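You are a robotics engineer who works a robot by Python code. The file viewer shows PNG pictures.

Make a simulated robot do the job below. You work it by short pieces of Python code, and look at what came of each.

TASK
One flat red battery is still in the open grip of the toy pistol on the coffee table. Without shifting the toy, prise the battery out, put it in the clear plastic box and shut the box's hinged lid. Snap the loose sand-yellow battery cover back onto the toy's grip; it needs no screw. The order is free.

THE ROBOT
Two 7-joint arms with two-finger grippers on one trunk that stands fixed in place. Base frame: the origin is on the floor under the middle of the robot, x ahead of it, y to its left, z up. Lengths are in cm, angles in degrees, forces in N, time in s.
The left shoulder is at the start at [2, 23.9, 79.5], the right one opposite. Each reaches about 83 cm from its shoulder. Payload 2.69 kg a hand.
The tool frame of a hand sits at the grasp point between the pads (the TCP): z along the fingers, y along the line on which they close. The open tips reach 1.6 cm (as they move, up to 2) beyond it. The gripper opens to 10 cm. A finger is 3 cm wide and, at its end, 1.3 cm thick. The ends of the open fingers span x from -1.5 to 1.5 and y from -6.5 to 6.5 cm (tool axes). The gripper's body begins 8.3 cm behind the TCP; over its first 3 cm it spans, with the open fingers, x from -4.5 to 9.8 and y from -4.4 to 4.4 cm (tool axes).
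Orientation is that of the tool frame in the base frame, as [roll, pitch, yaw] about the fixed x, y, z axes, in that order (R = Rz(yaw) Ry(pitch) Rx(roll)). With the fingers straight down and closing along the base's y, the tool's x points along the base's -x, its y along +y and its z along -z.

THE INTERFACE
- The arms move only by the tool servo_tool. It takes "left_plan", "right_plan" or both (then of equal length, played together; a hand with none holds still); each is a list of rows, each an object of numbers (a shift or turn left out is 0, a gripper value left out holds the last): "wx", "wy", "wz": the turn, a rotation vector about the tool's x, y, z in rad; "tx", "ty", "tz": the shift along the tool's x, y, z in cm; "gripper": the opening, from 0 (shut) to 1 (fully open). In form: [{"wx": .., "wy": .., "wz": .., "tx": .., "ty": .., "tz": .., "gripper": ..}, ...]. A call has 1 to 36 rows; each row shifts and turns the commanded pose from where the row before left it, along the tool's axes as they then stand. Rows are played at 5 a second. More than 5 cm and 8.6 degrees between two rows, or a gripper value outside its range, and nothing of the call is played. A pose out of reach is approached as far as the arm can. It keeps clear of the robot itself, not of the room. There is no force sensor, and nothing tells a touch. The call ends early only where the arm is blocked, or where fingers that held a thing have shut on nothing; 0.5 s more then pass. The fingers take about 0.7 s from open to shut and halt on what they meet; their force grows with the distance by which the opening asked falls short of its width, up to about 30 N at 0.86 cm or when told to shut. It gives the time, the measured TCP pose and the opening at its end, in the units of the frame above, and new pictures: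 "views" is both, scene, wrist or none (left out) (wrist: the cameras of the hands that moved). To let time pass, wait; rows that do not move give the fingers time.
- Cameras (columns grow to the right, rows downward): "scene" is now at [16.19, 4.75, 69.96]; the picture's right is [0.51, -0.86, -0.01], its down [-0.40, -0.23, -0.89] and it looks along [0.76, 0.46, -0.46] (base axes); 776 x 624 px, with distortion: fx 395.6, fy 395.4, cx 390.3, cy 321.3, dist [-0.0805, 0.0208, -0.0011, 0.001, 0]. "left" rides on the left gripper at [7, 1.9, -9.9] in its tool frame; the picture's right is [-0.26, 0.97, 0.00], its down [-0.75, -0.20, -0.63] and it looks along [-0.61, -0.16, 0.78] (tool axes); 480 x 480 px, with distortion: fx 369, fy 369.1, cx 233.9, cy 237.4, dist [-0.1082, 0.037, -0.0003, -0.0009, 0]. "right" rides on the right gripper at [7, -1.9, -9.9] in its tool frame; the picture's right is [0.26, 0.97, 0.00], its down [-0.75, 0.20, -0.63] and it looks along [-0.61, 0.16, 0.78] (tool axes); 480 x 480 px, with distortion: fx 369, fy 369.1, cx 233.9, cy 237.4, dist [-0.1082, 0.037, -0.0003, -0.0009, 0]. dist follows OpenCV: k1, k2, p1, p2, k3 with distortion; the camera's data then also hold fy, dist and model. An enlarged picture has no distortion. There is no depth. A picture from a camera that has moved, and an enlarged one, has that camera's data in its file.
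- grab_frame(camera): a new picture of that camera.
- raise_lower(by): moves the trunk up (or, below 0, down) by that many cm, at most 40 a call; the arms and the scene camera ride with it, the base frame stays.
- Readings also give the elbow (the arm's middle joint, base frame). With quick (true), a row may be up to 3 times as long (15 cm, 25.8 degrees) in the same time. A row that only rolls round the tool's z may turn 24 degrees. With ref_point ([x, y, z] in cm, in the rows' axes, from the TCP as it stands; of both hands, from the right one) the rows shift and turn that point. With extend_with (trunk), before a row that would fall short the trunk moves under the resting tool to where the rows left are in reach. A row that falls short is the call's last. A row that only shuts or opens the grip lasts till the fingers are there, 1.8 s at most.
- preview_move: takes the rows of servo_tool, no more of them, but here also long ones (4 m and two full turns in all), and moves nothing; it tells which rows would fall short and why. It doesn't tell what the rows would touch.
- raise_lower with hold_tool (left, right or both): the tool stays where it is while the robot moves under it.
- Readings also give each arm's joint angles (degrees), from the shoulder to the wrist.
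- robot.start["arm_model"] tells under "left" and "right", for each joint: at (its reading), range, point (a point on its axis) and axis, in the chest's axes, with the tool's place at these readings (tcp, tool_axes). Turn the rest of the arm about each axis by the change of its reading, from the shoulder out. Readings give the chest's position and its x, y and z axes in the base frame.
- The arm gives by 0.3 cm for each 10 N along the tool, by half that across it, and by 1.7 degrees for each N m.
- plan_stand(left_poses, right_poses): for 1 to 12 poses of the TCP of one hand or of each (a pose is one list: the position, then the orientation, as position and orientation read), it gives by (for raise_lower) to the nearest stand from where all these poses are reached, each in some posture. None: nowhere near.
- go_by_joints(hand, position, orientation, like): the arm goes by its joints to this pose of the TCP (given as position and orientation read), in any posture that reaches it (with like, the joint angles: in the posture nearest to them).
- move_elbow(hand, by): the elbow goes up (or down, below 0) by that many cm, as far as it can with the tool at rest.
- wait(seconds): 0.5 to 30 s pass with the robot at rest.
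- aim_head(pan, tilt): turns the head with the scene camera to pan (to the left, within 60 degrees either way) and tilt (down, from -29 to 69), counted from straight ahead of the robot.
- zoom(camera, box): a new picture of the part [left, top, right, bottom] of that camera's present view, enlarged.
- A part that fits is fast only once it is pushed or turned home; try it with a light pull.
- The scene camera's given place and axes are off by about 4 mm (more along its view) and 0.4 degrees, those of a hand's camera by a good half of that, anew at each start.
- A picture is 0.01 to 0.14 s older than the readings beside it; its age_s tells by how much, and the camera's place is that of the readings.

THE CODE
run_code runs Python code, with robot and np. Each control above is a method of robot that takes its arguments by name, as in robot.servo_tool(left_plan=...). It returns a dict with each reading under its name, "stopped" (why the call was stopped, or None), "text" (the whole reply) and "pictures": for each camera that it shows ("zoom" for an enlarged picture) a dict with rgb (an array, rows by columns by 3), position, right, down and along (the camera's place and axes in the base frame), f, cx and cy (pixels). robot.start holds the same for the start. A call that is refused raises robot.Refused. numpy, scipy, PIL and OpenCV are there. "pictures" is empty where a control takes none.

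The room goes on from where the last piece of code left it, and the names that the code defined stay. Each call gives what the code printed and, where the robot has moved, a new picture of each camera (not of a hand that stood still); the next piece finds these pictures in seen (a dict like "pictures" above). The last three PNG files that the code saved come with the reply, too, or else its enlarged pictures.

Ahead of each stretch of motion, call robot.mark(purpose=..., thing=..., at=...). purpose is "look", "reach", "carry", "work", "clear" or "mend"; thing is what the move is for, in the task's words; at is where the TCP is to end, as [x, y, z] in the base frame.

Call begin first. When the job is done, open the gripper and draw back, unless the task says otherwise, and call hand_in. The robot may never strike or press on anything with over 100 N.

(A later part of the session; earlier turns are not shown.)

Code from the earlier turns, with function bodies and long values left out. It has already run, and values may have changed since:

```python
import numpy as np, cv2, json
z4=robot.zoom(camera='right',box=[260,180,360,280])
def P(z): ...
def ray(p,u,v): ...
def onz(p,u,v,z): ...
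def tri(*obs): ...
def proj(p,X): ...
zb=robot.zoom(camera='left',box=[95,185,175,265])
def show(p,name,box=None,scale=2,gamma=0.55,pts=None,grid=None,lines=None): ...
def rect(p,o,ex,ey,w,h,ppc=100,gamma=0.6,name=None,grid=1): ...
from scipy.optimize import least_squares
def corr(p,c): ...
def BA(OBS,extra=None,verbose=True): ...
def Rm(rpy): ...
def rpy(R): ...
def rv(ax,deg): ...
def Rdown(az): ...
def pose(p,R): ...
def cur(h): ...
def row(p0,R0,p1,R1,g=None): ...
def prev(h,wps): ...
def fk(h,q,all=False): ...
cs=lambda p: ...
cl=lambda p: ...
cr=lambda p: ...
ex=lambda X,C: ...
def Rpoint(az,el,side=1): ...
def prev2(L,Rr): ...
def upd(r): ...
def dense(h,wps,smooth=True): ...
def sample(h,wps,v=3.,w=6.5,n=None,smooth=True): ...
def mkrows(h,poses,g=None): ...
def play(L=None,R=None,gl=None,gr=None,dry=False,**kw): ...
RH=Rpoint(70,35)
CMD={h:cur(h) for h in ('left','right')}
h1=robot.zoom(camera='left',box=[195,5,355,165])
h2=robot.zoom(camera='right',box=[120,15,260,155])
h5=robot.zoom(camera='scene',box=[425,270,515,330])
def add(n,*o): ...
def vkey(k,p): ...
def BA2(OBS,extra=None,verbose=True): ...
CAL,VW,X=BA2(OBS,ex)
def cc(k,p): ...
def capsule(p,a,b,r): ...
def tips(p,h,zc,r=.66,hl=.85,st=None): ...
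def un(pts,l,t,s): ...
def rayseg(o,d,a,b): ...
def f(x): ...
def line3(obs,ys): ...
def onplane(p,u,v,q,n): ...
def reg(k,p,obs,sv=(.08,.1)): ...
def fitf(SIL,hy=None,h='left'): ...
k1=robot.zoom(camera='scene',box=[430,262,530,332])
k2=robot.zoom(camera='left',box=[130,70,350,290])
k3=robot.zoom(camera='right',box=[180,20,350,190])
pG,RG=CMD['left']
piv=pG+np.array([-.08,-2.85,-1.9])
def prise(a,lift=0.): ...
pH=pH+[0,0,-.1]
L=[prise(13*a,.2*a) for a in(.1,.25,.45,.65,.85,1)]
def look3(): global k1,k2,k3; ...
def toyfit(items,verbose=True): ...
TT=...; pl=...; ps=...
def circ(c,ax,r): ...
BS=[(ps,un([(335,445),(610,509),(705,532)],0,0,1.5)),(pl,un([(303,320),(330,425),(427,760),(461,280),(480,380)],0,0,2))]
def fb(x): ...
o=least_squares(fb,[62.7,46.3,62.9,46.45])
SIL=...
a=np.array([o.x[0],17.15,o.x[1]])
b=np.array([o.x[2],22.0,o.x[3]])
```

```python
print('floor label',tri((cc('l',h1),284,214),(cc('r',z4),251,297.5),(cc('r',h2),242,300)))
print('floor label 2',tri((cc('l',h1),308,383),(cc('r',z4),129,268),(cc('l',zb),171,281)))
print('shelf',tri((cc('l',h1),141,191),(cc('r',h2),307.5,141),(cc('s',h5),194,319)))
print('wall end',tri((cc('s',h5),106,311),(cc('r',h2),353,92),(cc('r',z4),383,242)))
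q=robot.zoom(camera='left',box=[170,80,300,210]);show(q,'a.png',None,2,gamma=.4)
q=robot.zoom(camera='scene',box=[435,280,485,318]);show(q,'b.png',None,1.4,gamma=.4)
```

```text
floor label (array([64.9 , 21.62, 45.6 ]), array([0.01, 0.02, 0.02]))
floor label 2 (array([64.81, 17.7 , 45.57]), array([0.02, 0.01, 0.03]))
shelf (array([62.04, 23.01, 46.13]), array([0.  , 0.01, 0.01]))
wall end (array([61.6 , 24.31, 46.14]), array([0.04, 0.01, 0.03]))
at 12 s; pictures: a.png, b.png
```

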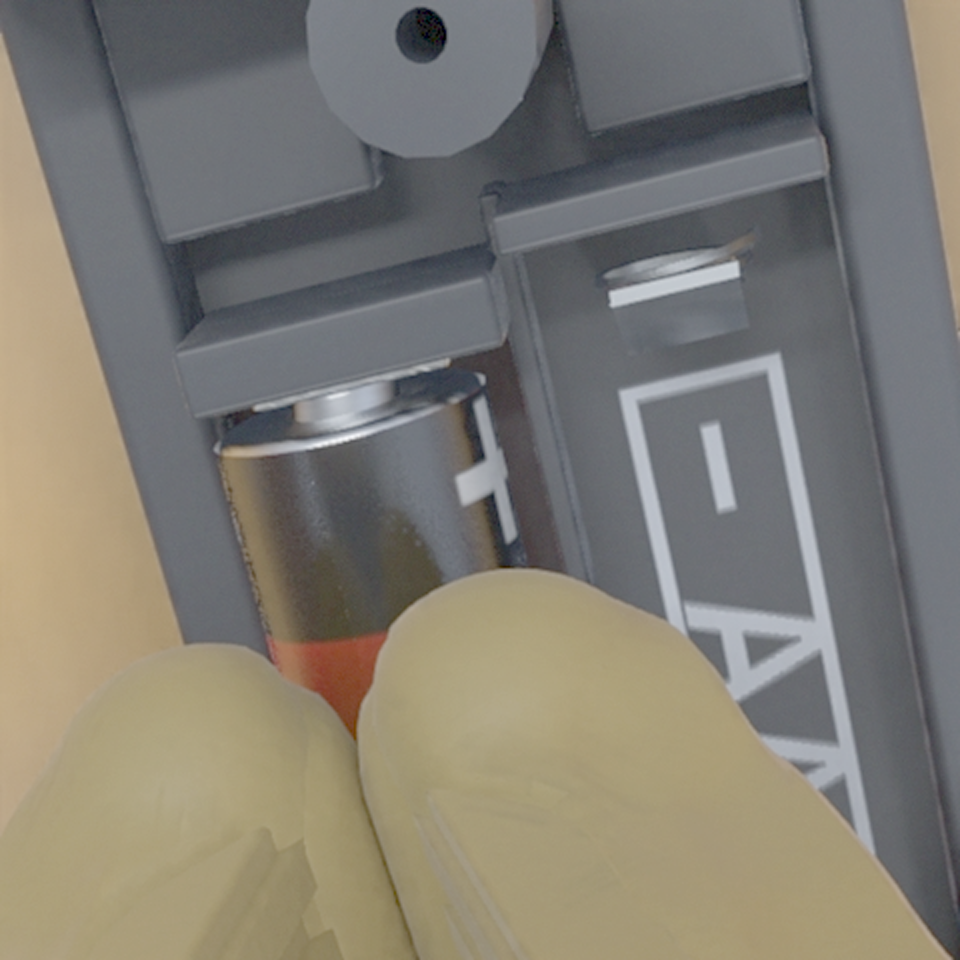

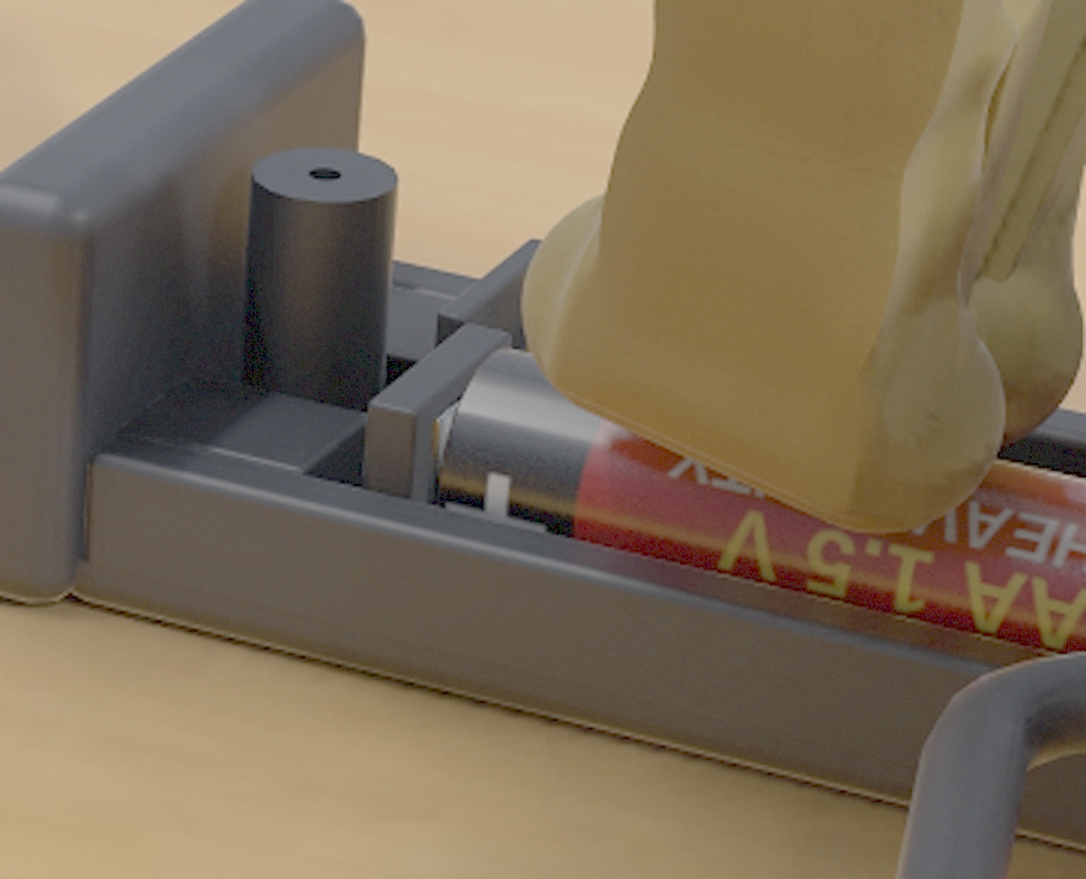

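```python
def same(pc,z): # give zoom z the corrected pose of pc
    z=dict(P(z))
    for k in('position','right','down','along'): z[k]=pc[k]
    return z
def back(pc,TT): # camera pose in the toy's first frame
    o=TT([0,0,0]);A=np.stack([TT(e)-o for e in np.eye(3)],1);z=dict(pc)
    z['position']=A.T@(pc['position']-o)
    for k in('right','down','along'): z[k]=A.T@pc[k]
    return z
q=robot.zoom(camera='left',box=[170,80,300,210]);qb=back(same(pl,q),TT)
print(tri((qb,245,97),(cc('l',zb),321,221.5)))
for z in(45.6,45.9,46.15): print(z,onz(qb,245,97,z),onz(cc('l',zb),321,221.5,z),onz(cc('l',h1),218.5,181,z))
show(cc('l',zb),'a.png',[240,160,380,300],7,gamma=.35,grid=20)
show(cc('l',h1),'b.png',[170,140,330,300],6,gamma=.35,grid=20)
show(cc('r',z4),'c.png',[250,230,390,370],7,gamma=.35,grid=20)
```

```text
(array([63.67, 22.8 , 46.07]), array([0.01, 0.01]))
45.6 [63.64 22.77 45.6 ] [63.97 22.57 45.6 ] [63.66 22.64 45.6 ]
45.9 [63.66 22.8  45.9 ] [63.77 22.71 45.9 ] [63.65 22.71 45.9 ]
46.15 [63.68 22.82 46.15] [63.61 22.83 46.15] [63.65 22.77 46.15]
at 12 s; pictures: a.png, b.png, c.png
```

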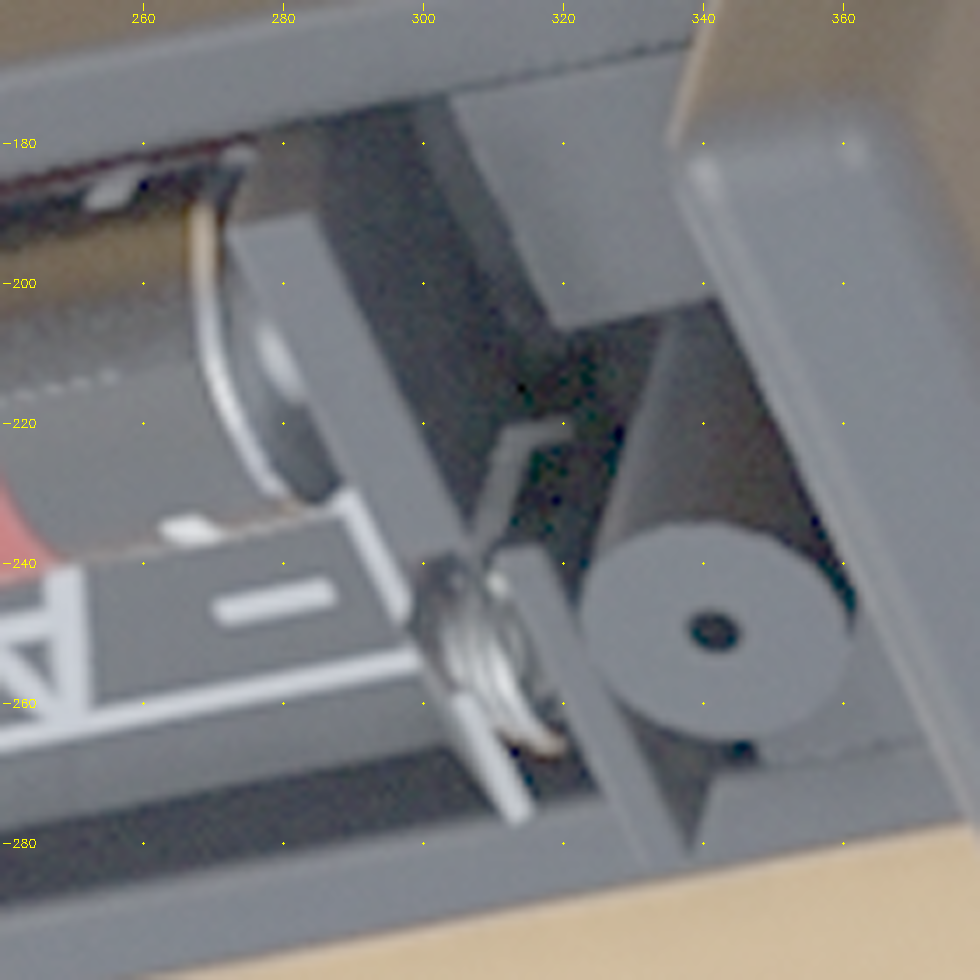

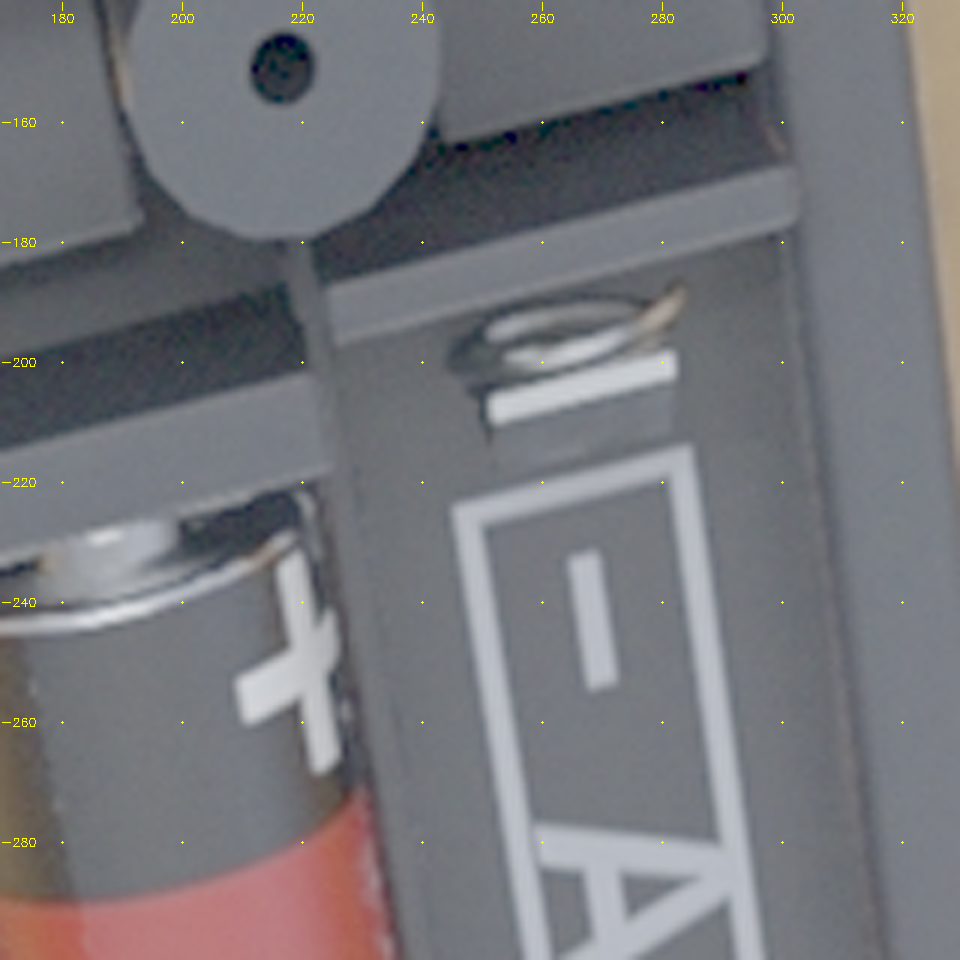

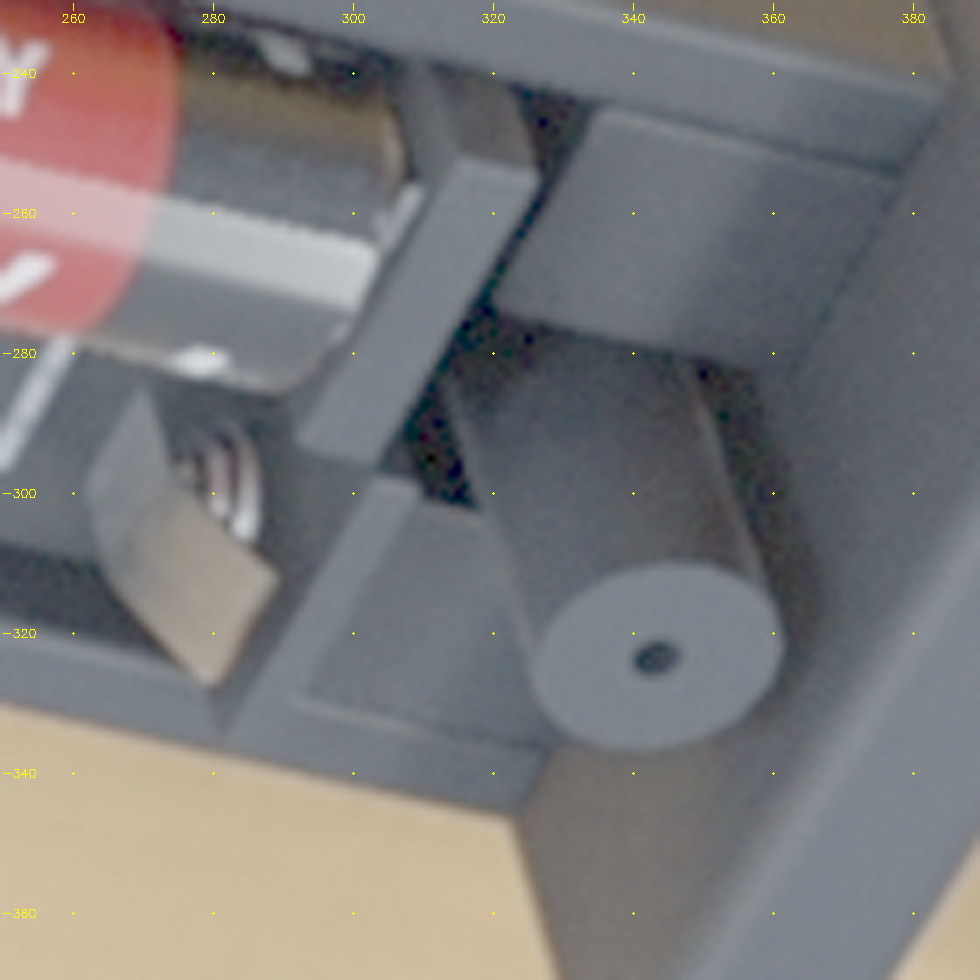

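```python
OFF=np.array([-.21,.16,.31])
def tcp_for(sph,R,zb=1.08): return np.array(sph)-R@[.86,0,zb]-OFF
for b in(3,2.5,2,1.5,1):
    R2=rv([0,1,0],b)@Rdown(87.8)@rv([0,1,0],-3)
    p2=tcp_for([63.02,21.2,46.7],R2)
    print(b,p2,R2[:,2],end=' ');play([(p2+[0,0,1],R2),(p2,R2)],dry=True)
```

```text
3 [63.26 20.24 47.51] [-0.05 -0.05 -1.  ] PREVIEW 2 left hand would fall short: row 2 (row 2: the arm is stretched; short by 0.9 cm and 2.0 degrees; no clear posture reaches the last pose from here; it does with the tool turned by [-1.0, -15.0, 1.0] degrees about the base axes; with extend_with the robot looks for a place from which the rows are in reach)
2.5 [63.25 20.24 47.51] [-0.05 -0.05 -1.  ] PREVIEW 2 left hand would fall short: row 2 (row 2: the arm is stretched; short by 1.1 cm and 0.0 degrees; no clear posture reaches the last pose from here; it does with the tool turned by [-1.0, -15.0, 1.0] degrees about the base axes; with extend_with the robot looks for a place from which the rows are in reach)
2 [63.24 20.24 47.51] [-0.04 -0.05 -1.  ] PREVIEW 2 every row is in reach
1.5 [63.23 20.24 47.51] [-0.03 -0.05 -1.  ] PREVIEW 2 every row is in reach
1 [63.22 20.24 47.51] [-0.02 -0.05 -1.  ] PREVIEW 2 every row is in reach
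at 12 s; pictures: scene
```

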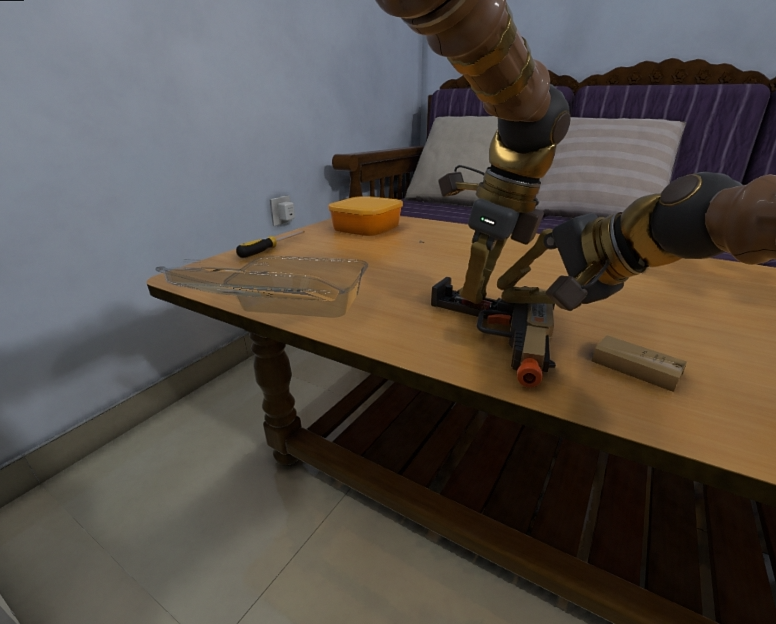

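```python
R2=rv([0,1,0],1.7)@Rdown(87.8)@rv([0,1,0],-3);p2=tcp_for([63.02,21.2,46.72],R2)
robot.mark(purpose='mend',thing='battery (pinch it anew near its plus end)',at=[float(a) for a in p2])
L=sample('left',[(p2+[0,0,.55],R2)],n=5)
r=play(L,gl={0:.135})
look3()
```

```text
left rows 5 at [63.32 20.33 48.22] err [0.09 0.09 0.14] rot err [-0.    0.9  -0.04] w 1.41 q [95.8, 1.9, 18.3, 28.1, -16.4, -70.6, -86.0]
t 13.6 stopped None chest [1.24, 0.11, 77.35] [0.0, 69.0]
at 14 s; pictures: scene, left, a.png, b.png, c.png
```

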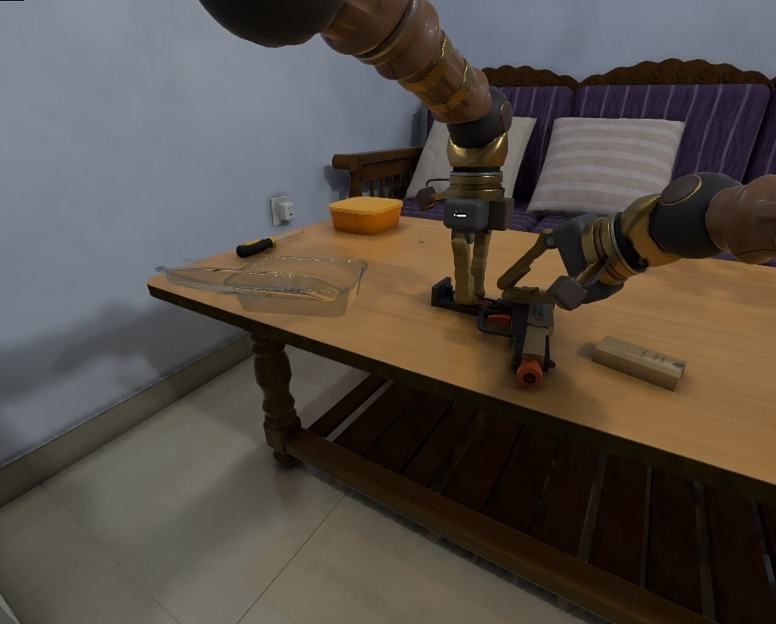

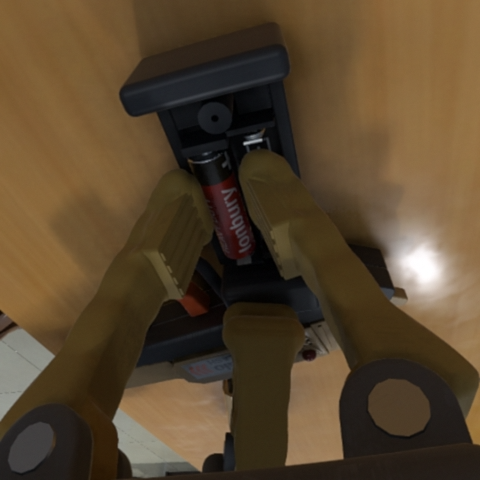

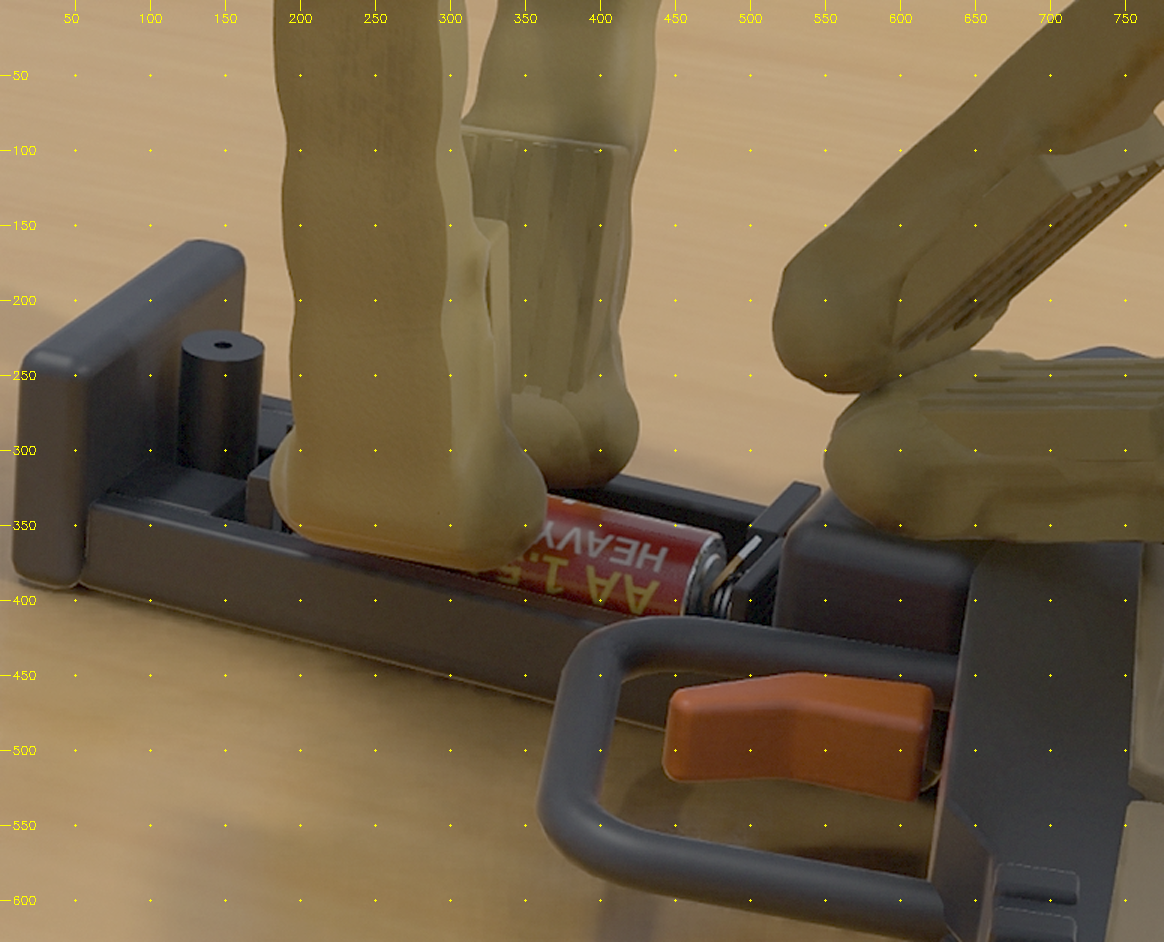

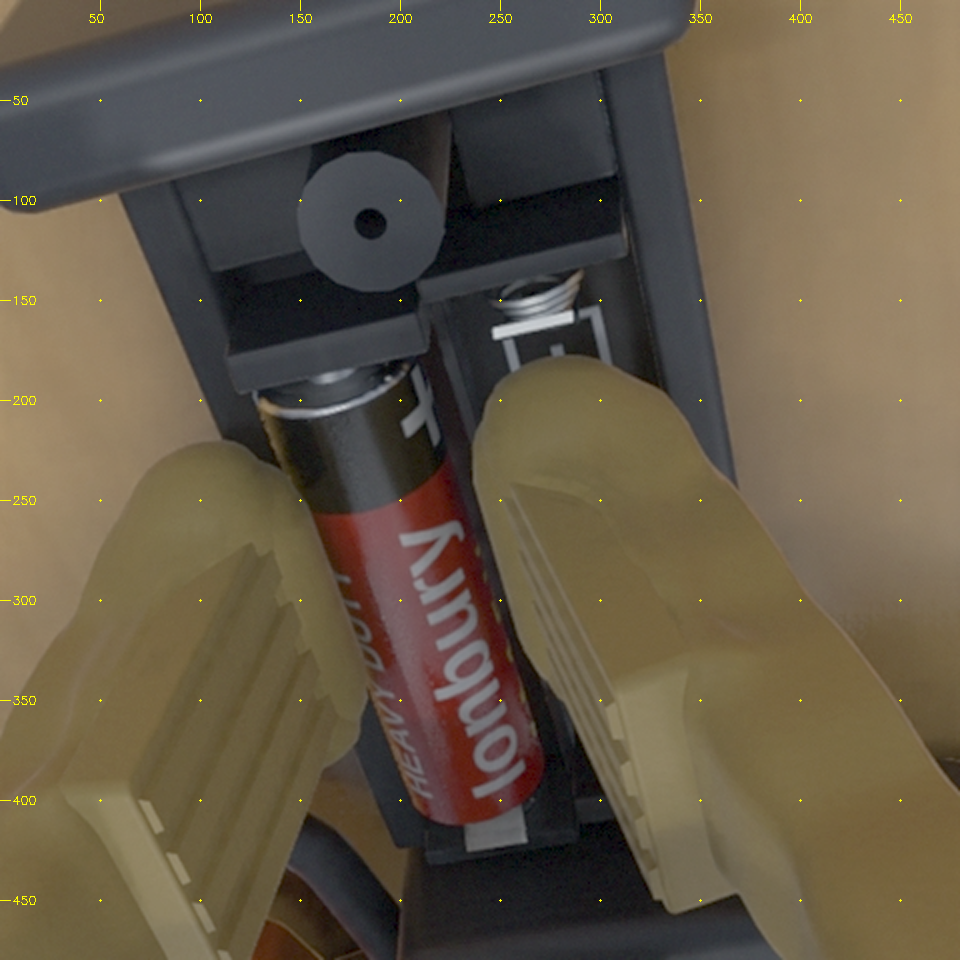

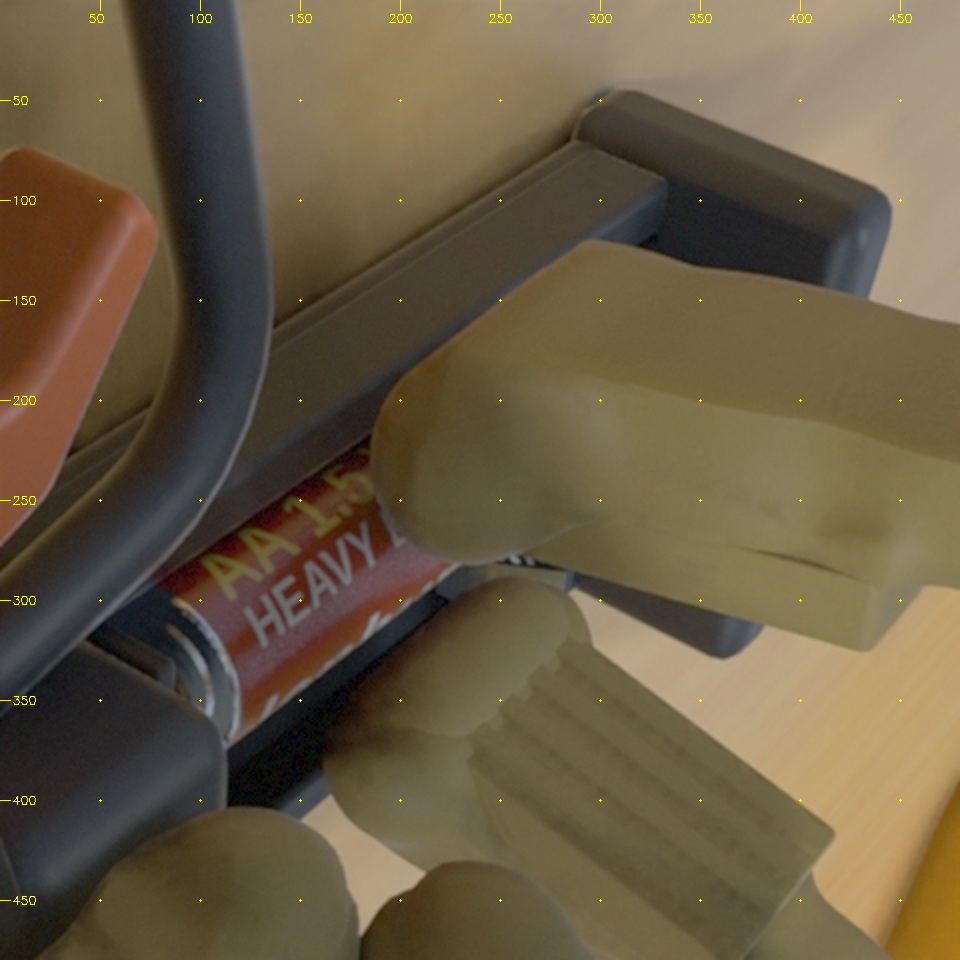

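```python
TT,(ps,pl)=toyfit([('s',k1,{'boss':(148.5,229.7),'pw_no':(165,315),'qw_fi':(529,320.5)}),('l',k2,{'boss':(185.3,112),'pw_no':(112,177),'pw_ni':(119,196.5),'pw_fo':(208,155.5),'pw_fi':(214,175.5)})])
SIL=[(ps,-1,un([(270,475),(280,513),(310,542),(400,558),(480,570),(525,550),(547,500)],0,0,1.5)),
(ps,1,un([(638,428),(625,468),(590,486)],0,0,1.5)),
(pl,-1,un([(215,440),(165,457),(260,461),(303,503),(335,585),(366,678)],0,0,2)),
(pl,1,un([(568,354),(520,366),(487,402),(474,460),(492,555),(524,650)],0,0,2))]
off=fitf(SIL);t0,R0=cur('left');print('spheres',[t0+R0@(off+[.86,s*1.505,0]) for s in(-1,1)])
BS=[(ps,un([(560,498),(610,509),(705,532)],0,0,1.5)),(pl,un([(256,405),(275,455),(405,770),(422,375),(452,470),(540,750)],0,0,2))]
o=least_squares(fb,[62.7,46.3,62.9,46.45]);print(o.x,o.fun)
print('wall corner',TT([61.57,21.2,46.15]),'div',TT([63.68,21.2,46.1]))
```

```text
toy [-0.03 -0.04 -0.91] [[-0.    0.   -0.   -0.    0.    0.  ]
 [ 0.03 -0.04  0.02  0.01  0.02 -0.  ]] cost 1.919651237578796
offset [ 0.03 -0.25  1.05] mid [63.03 20.32 47.18] [-0.04 -0.02  0.03  0.01  0.01 -0.   -0.   -0.05  0.   -0.02  0.01 -0.02 -0.04  0.01  0.02  0.    0.    0.02 -0.   -0.02  0.03 -0.  ]
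spheres [array([61.56, 21.23, 47.2 ]), array([64.56, 21.12, 47.06])]
[62.61 46.21 62.77 46.24] [ 0.    0.01 -0.   -0.01 -0.01 -0.03 -0.01 -0.01 -0.02]
wall corner [61.62 21.18 46.15] div [63.73 21.15 46.1 ]
at 14 s; pictures: none, as the robot has not moved
```

```python
p0=CMD['left'][0].copy();d=np.array([-.2,.05,-.38])
L=[(p0+d*[1,1,.4],R2),(p0+d,R2),(p0+d,R2),(p0+d,R2)]
r=play(L,[(pH,RH)]*4,gl={3:.03})
look3()
```

```text
left rows 4 at [63.1  20.33 47.97] err [0.07 0.04 0.27] rot err [0.2  0.89 0.06] w 1.13 q [96.6, 2.2, 18.1, 30.5, -16.5, -68.9, -85.6]
right rows 4 at [62.97 14.45 49.86] err [-0.13  0.05  0.48] rot err [ 0.38 -0.14  0.3 ] w 0.0 q [72.1, -4.0, 97.7, 37.5, 113.0, 36.3, -142.8]
t 14.8 stopped None chest [1.23, 0.11, 77.35] [0.0, 69.0]
at 15 s; pictures: scene, left, a.png, b.png, c.png
```

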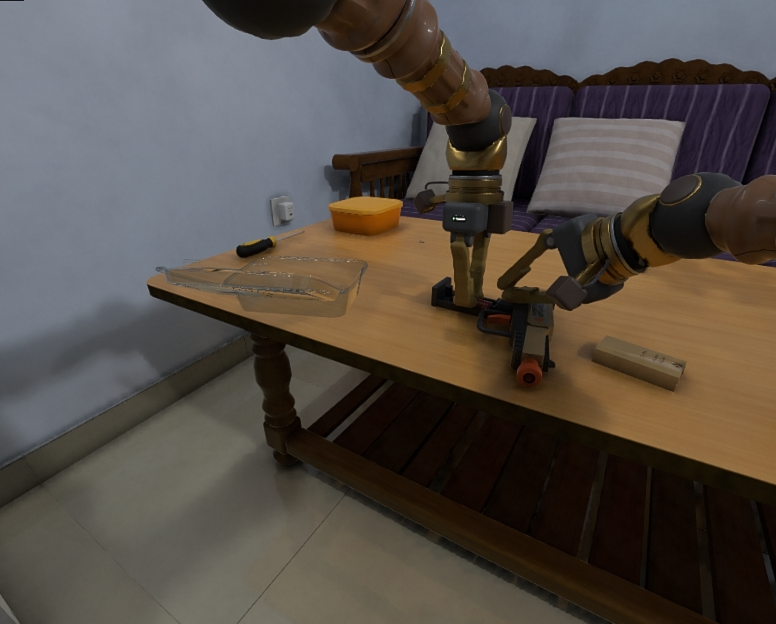

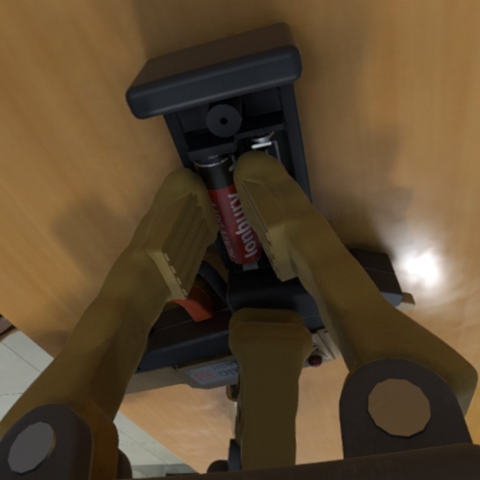

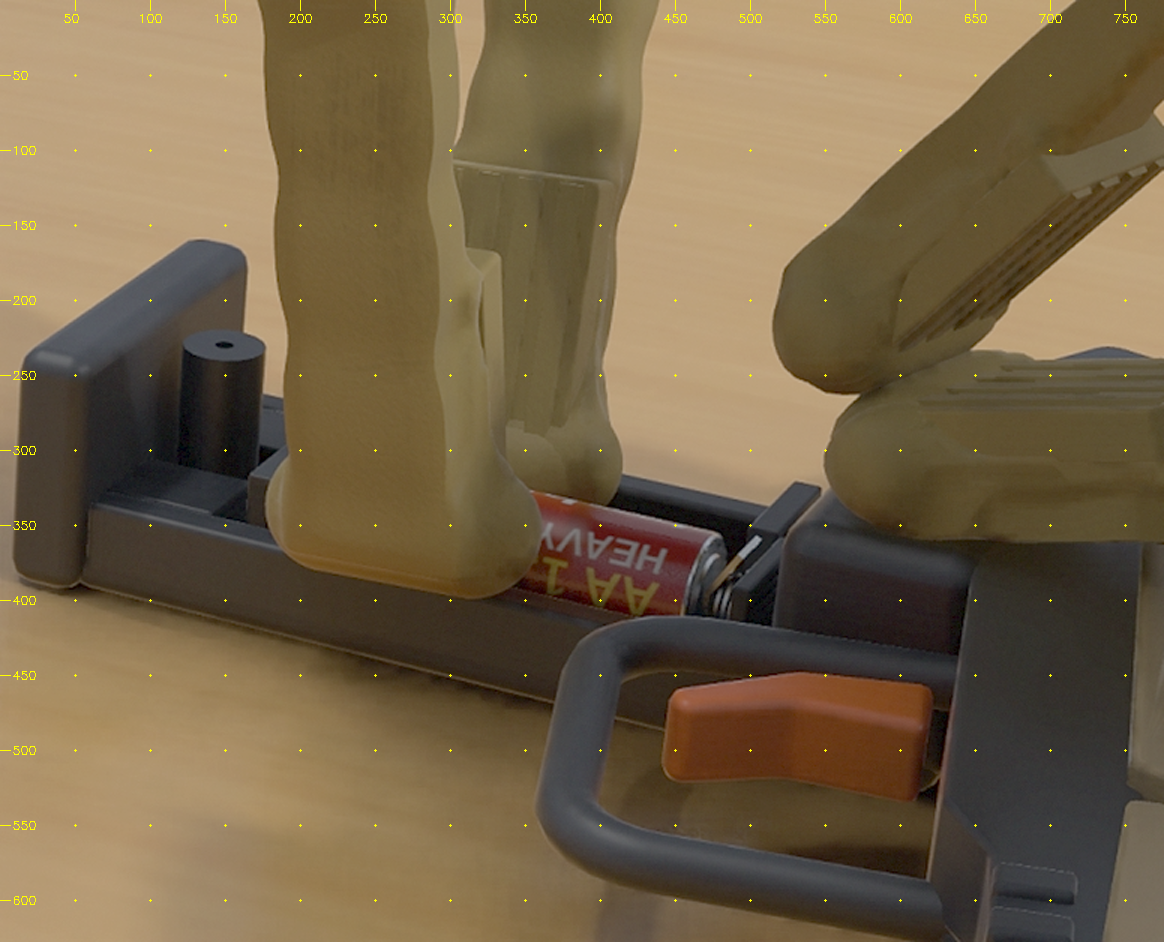

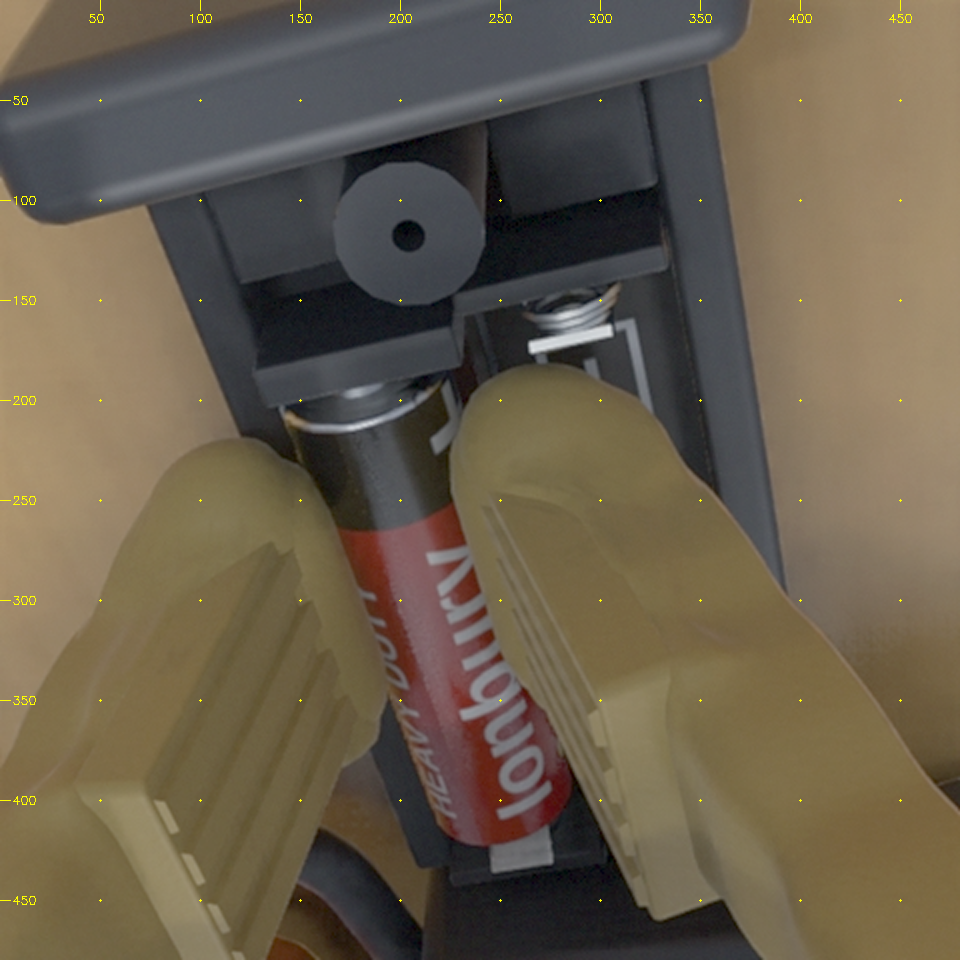

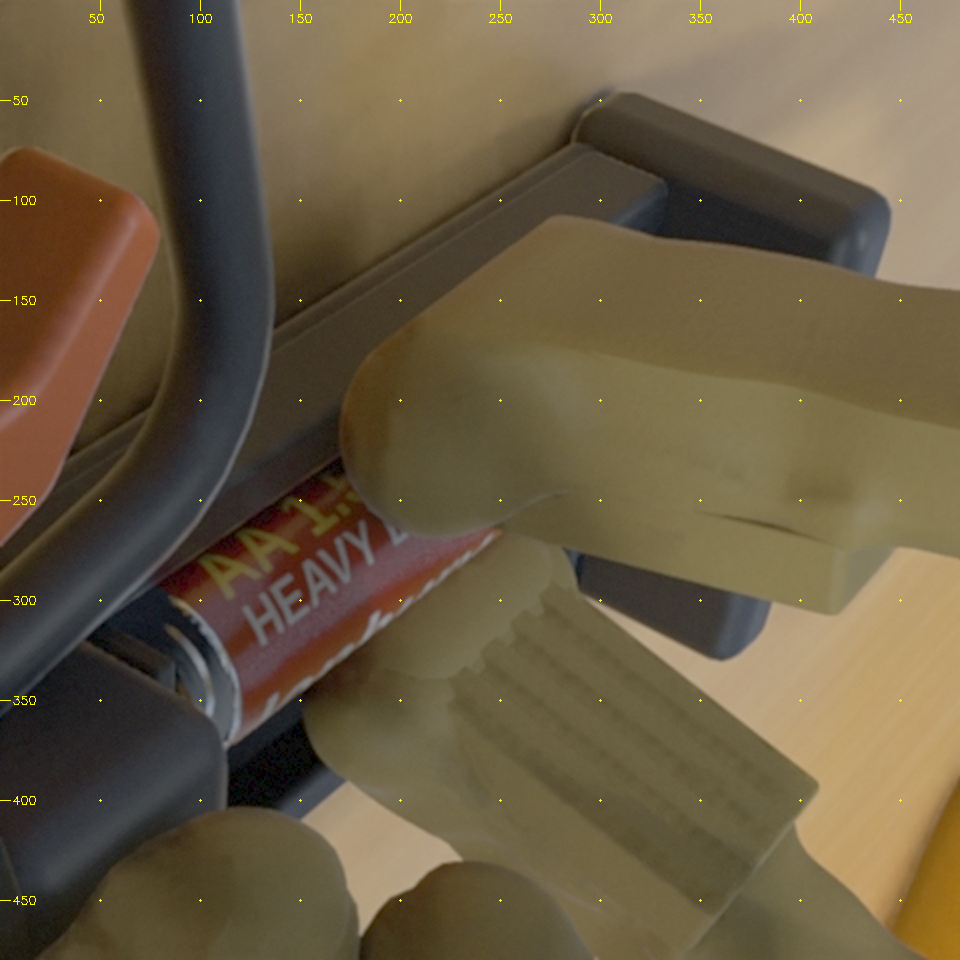

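```python
pG=CMD['left'][0].copy();ax=np.array([.038,1,0])
robot.mark(purpose='work',thing='battery (push against the spring and prise up)',at=[float(a) for a in pG-.25*ax+[0,0,.45]])
L=[(pG-a*ax+[0,0,z],R2) for a,z in[(.14,.04),(.25,.1),(.25,.27),(.25,.45)]]
r=play(L,[(pH,RH)]*4)
look3()
```

```text
left rows 4 at [63.   20.   48.46] err [-0.02 -0.04  0.31] rot err [ 0.48  0.48 -0.01] w 0.22 q [98.3, 2.1, 17.9, 33.3, -16.7, -67.6, -84.7]
right rows 4 at [63.07 14.35 49.86] err [-0.03 -0.05  0.48] rot err [0.13 0.06 0.4 ] w 0.0 q [72.2, -3.9, 97.6, 37.5, 113.0, 36.5, -142.7]
t 16.9 stopped stopped in row 4 (left hand): the held thing left the tool; the commanded pose is now the measured one chest [1.26, 0.12, 77.34] [0.0, 69.0]
time_s: 16.9
left_position: [63.0, 20.0, 48.46]
left_orientation: [-177.8, 2.6, 87.9]
left_width: 0.22
left_joint angles: [98.3, 2.1, 17.9, 33.3, -16.7, -67.6, -84.7]
left_elbow: [34.52, 24.46, 79.31]
right_position: [63.07, 14.35, 49.86]
right_orientation: [124.9, -0.1, 160.4]
right_width: 0.0
right_joint angles: [72.2, -3.9, 97.6, 37.5, 113.0, 36.5, -142.7]
right_elbow: [32.37, -18.62, 67.65]
left joints allow a turn about the tool's z of: [90.0, -260.0]
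right joints allow a turn about the tool's z of: [330.0, -20.0]
trunk travel left (down, up): [0.0, 69.0]
chest position: [1.26, 0.12, 77.34]
chest axes: [[0.9999, 0.0, -0.0173], [0.0, 1.0, 0.0], [0.0173, 0.0, 0.9999]]
head pan, tilt: [30.7, 26.3]
stopped in row 4 (left hand): the held thing left the tool; the commanded pose is now the measured one
at 17 s; pictures: scene, left, a.png, b.png, c.png
```

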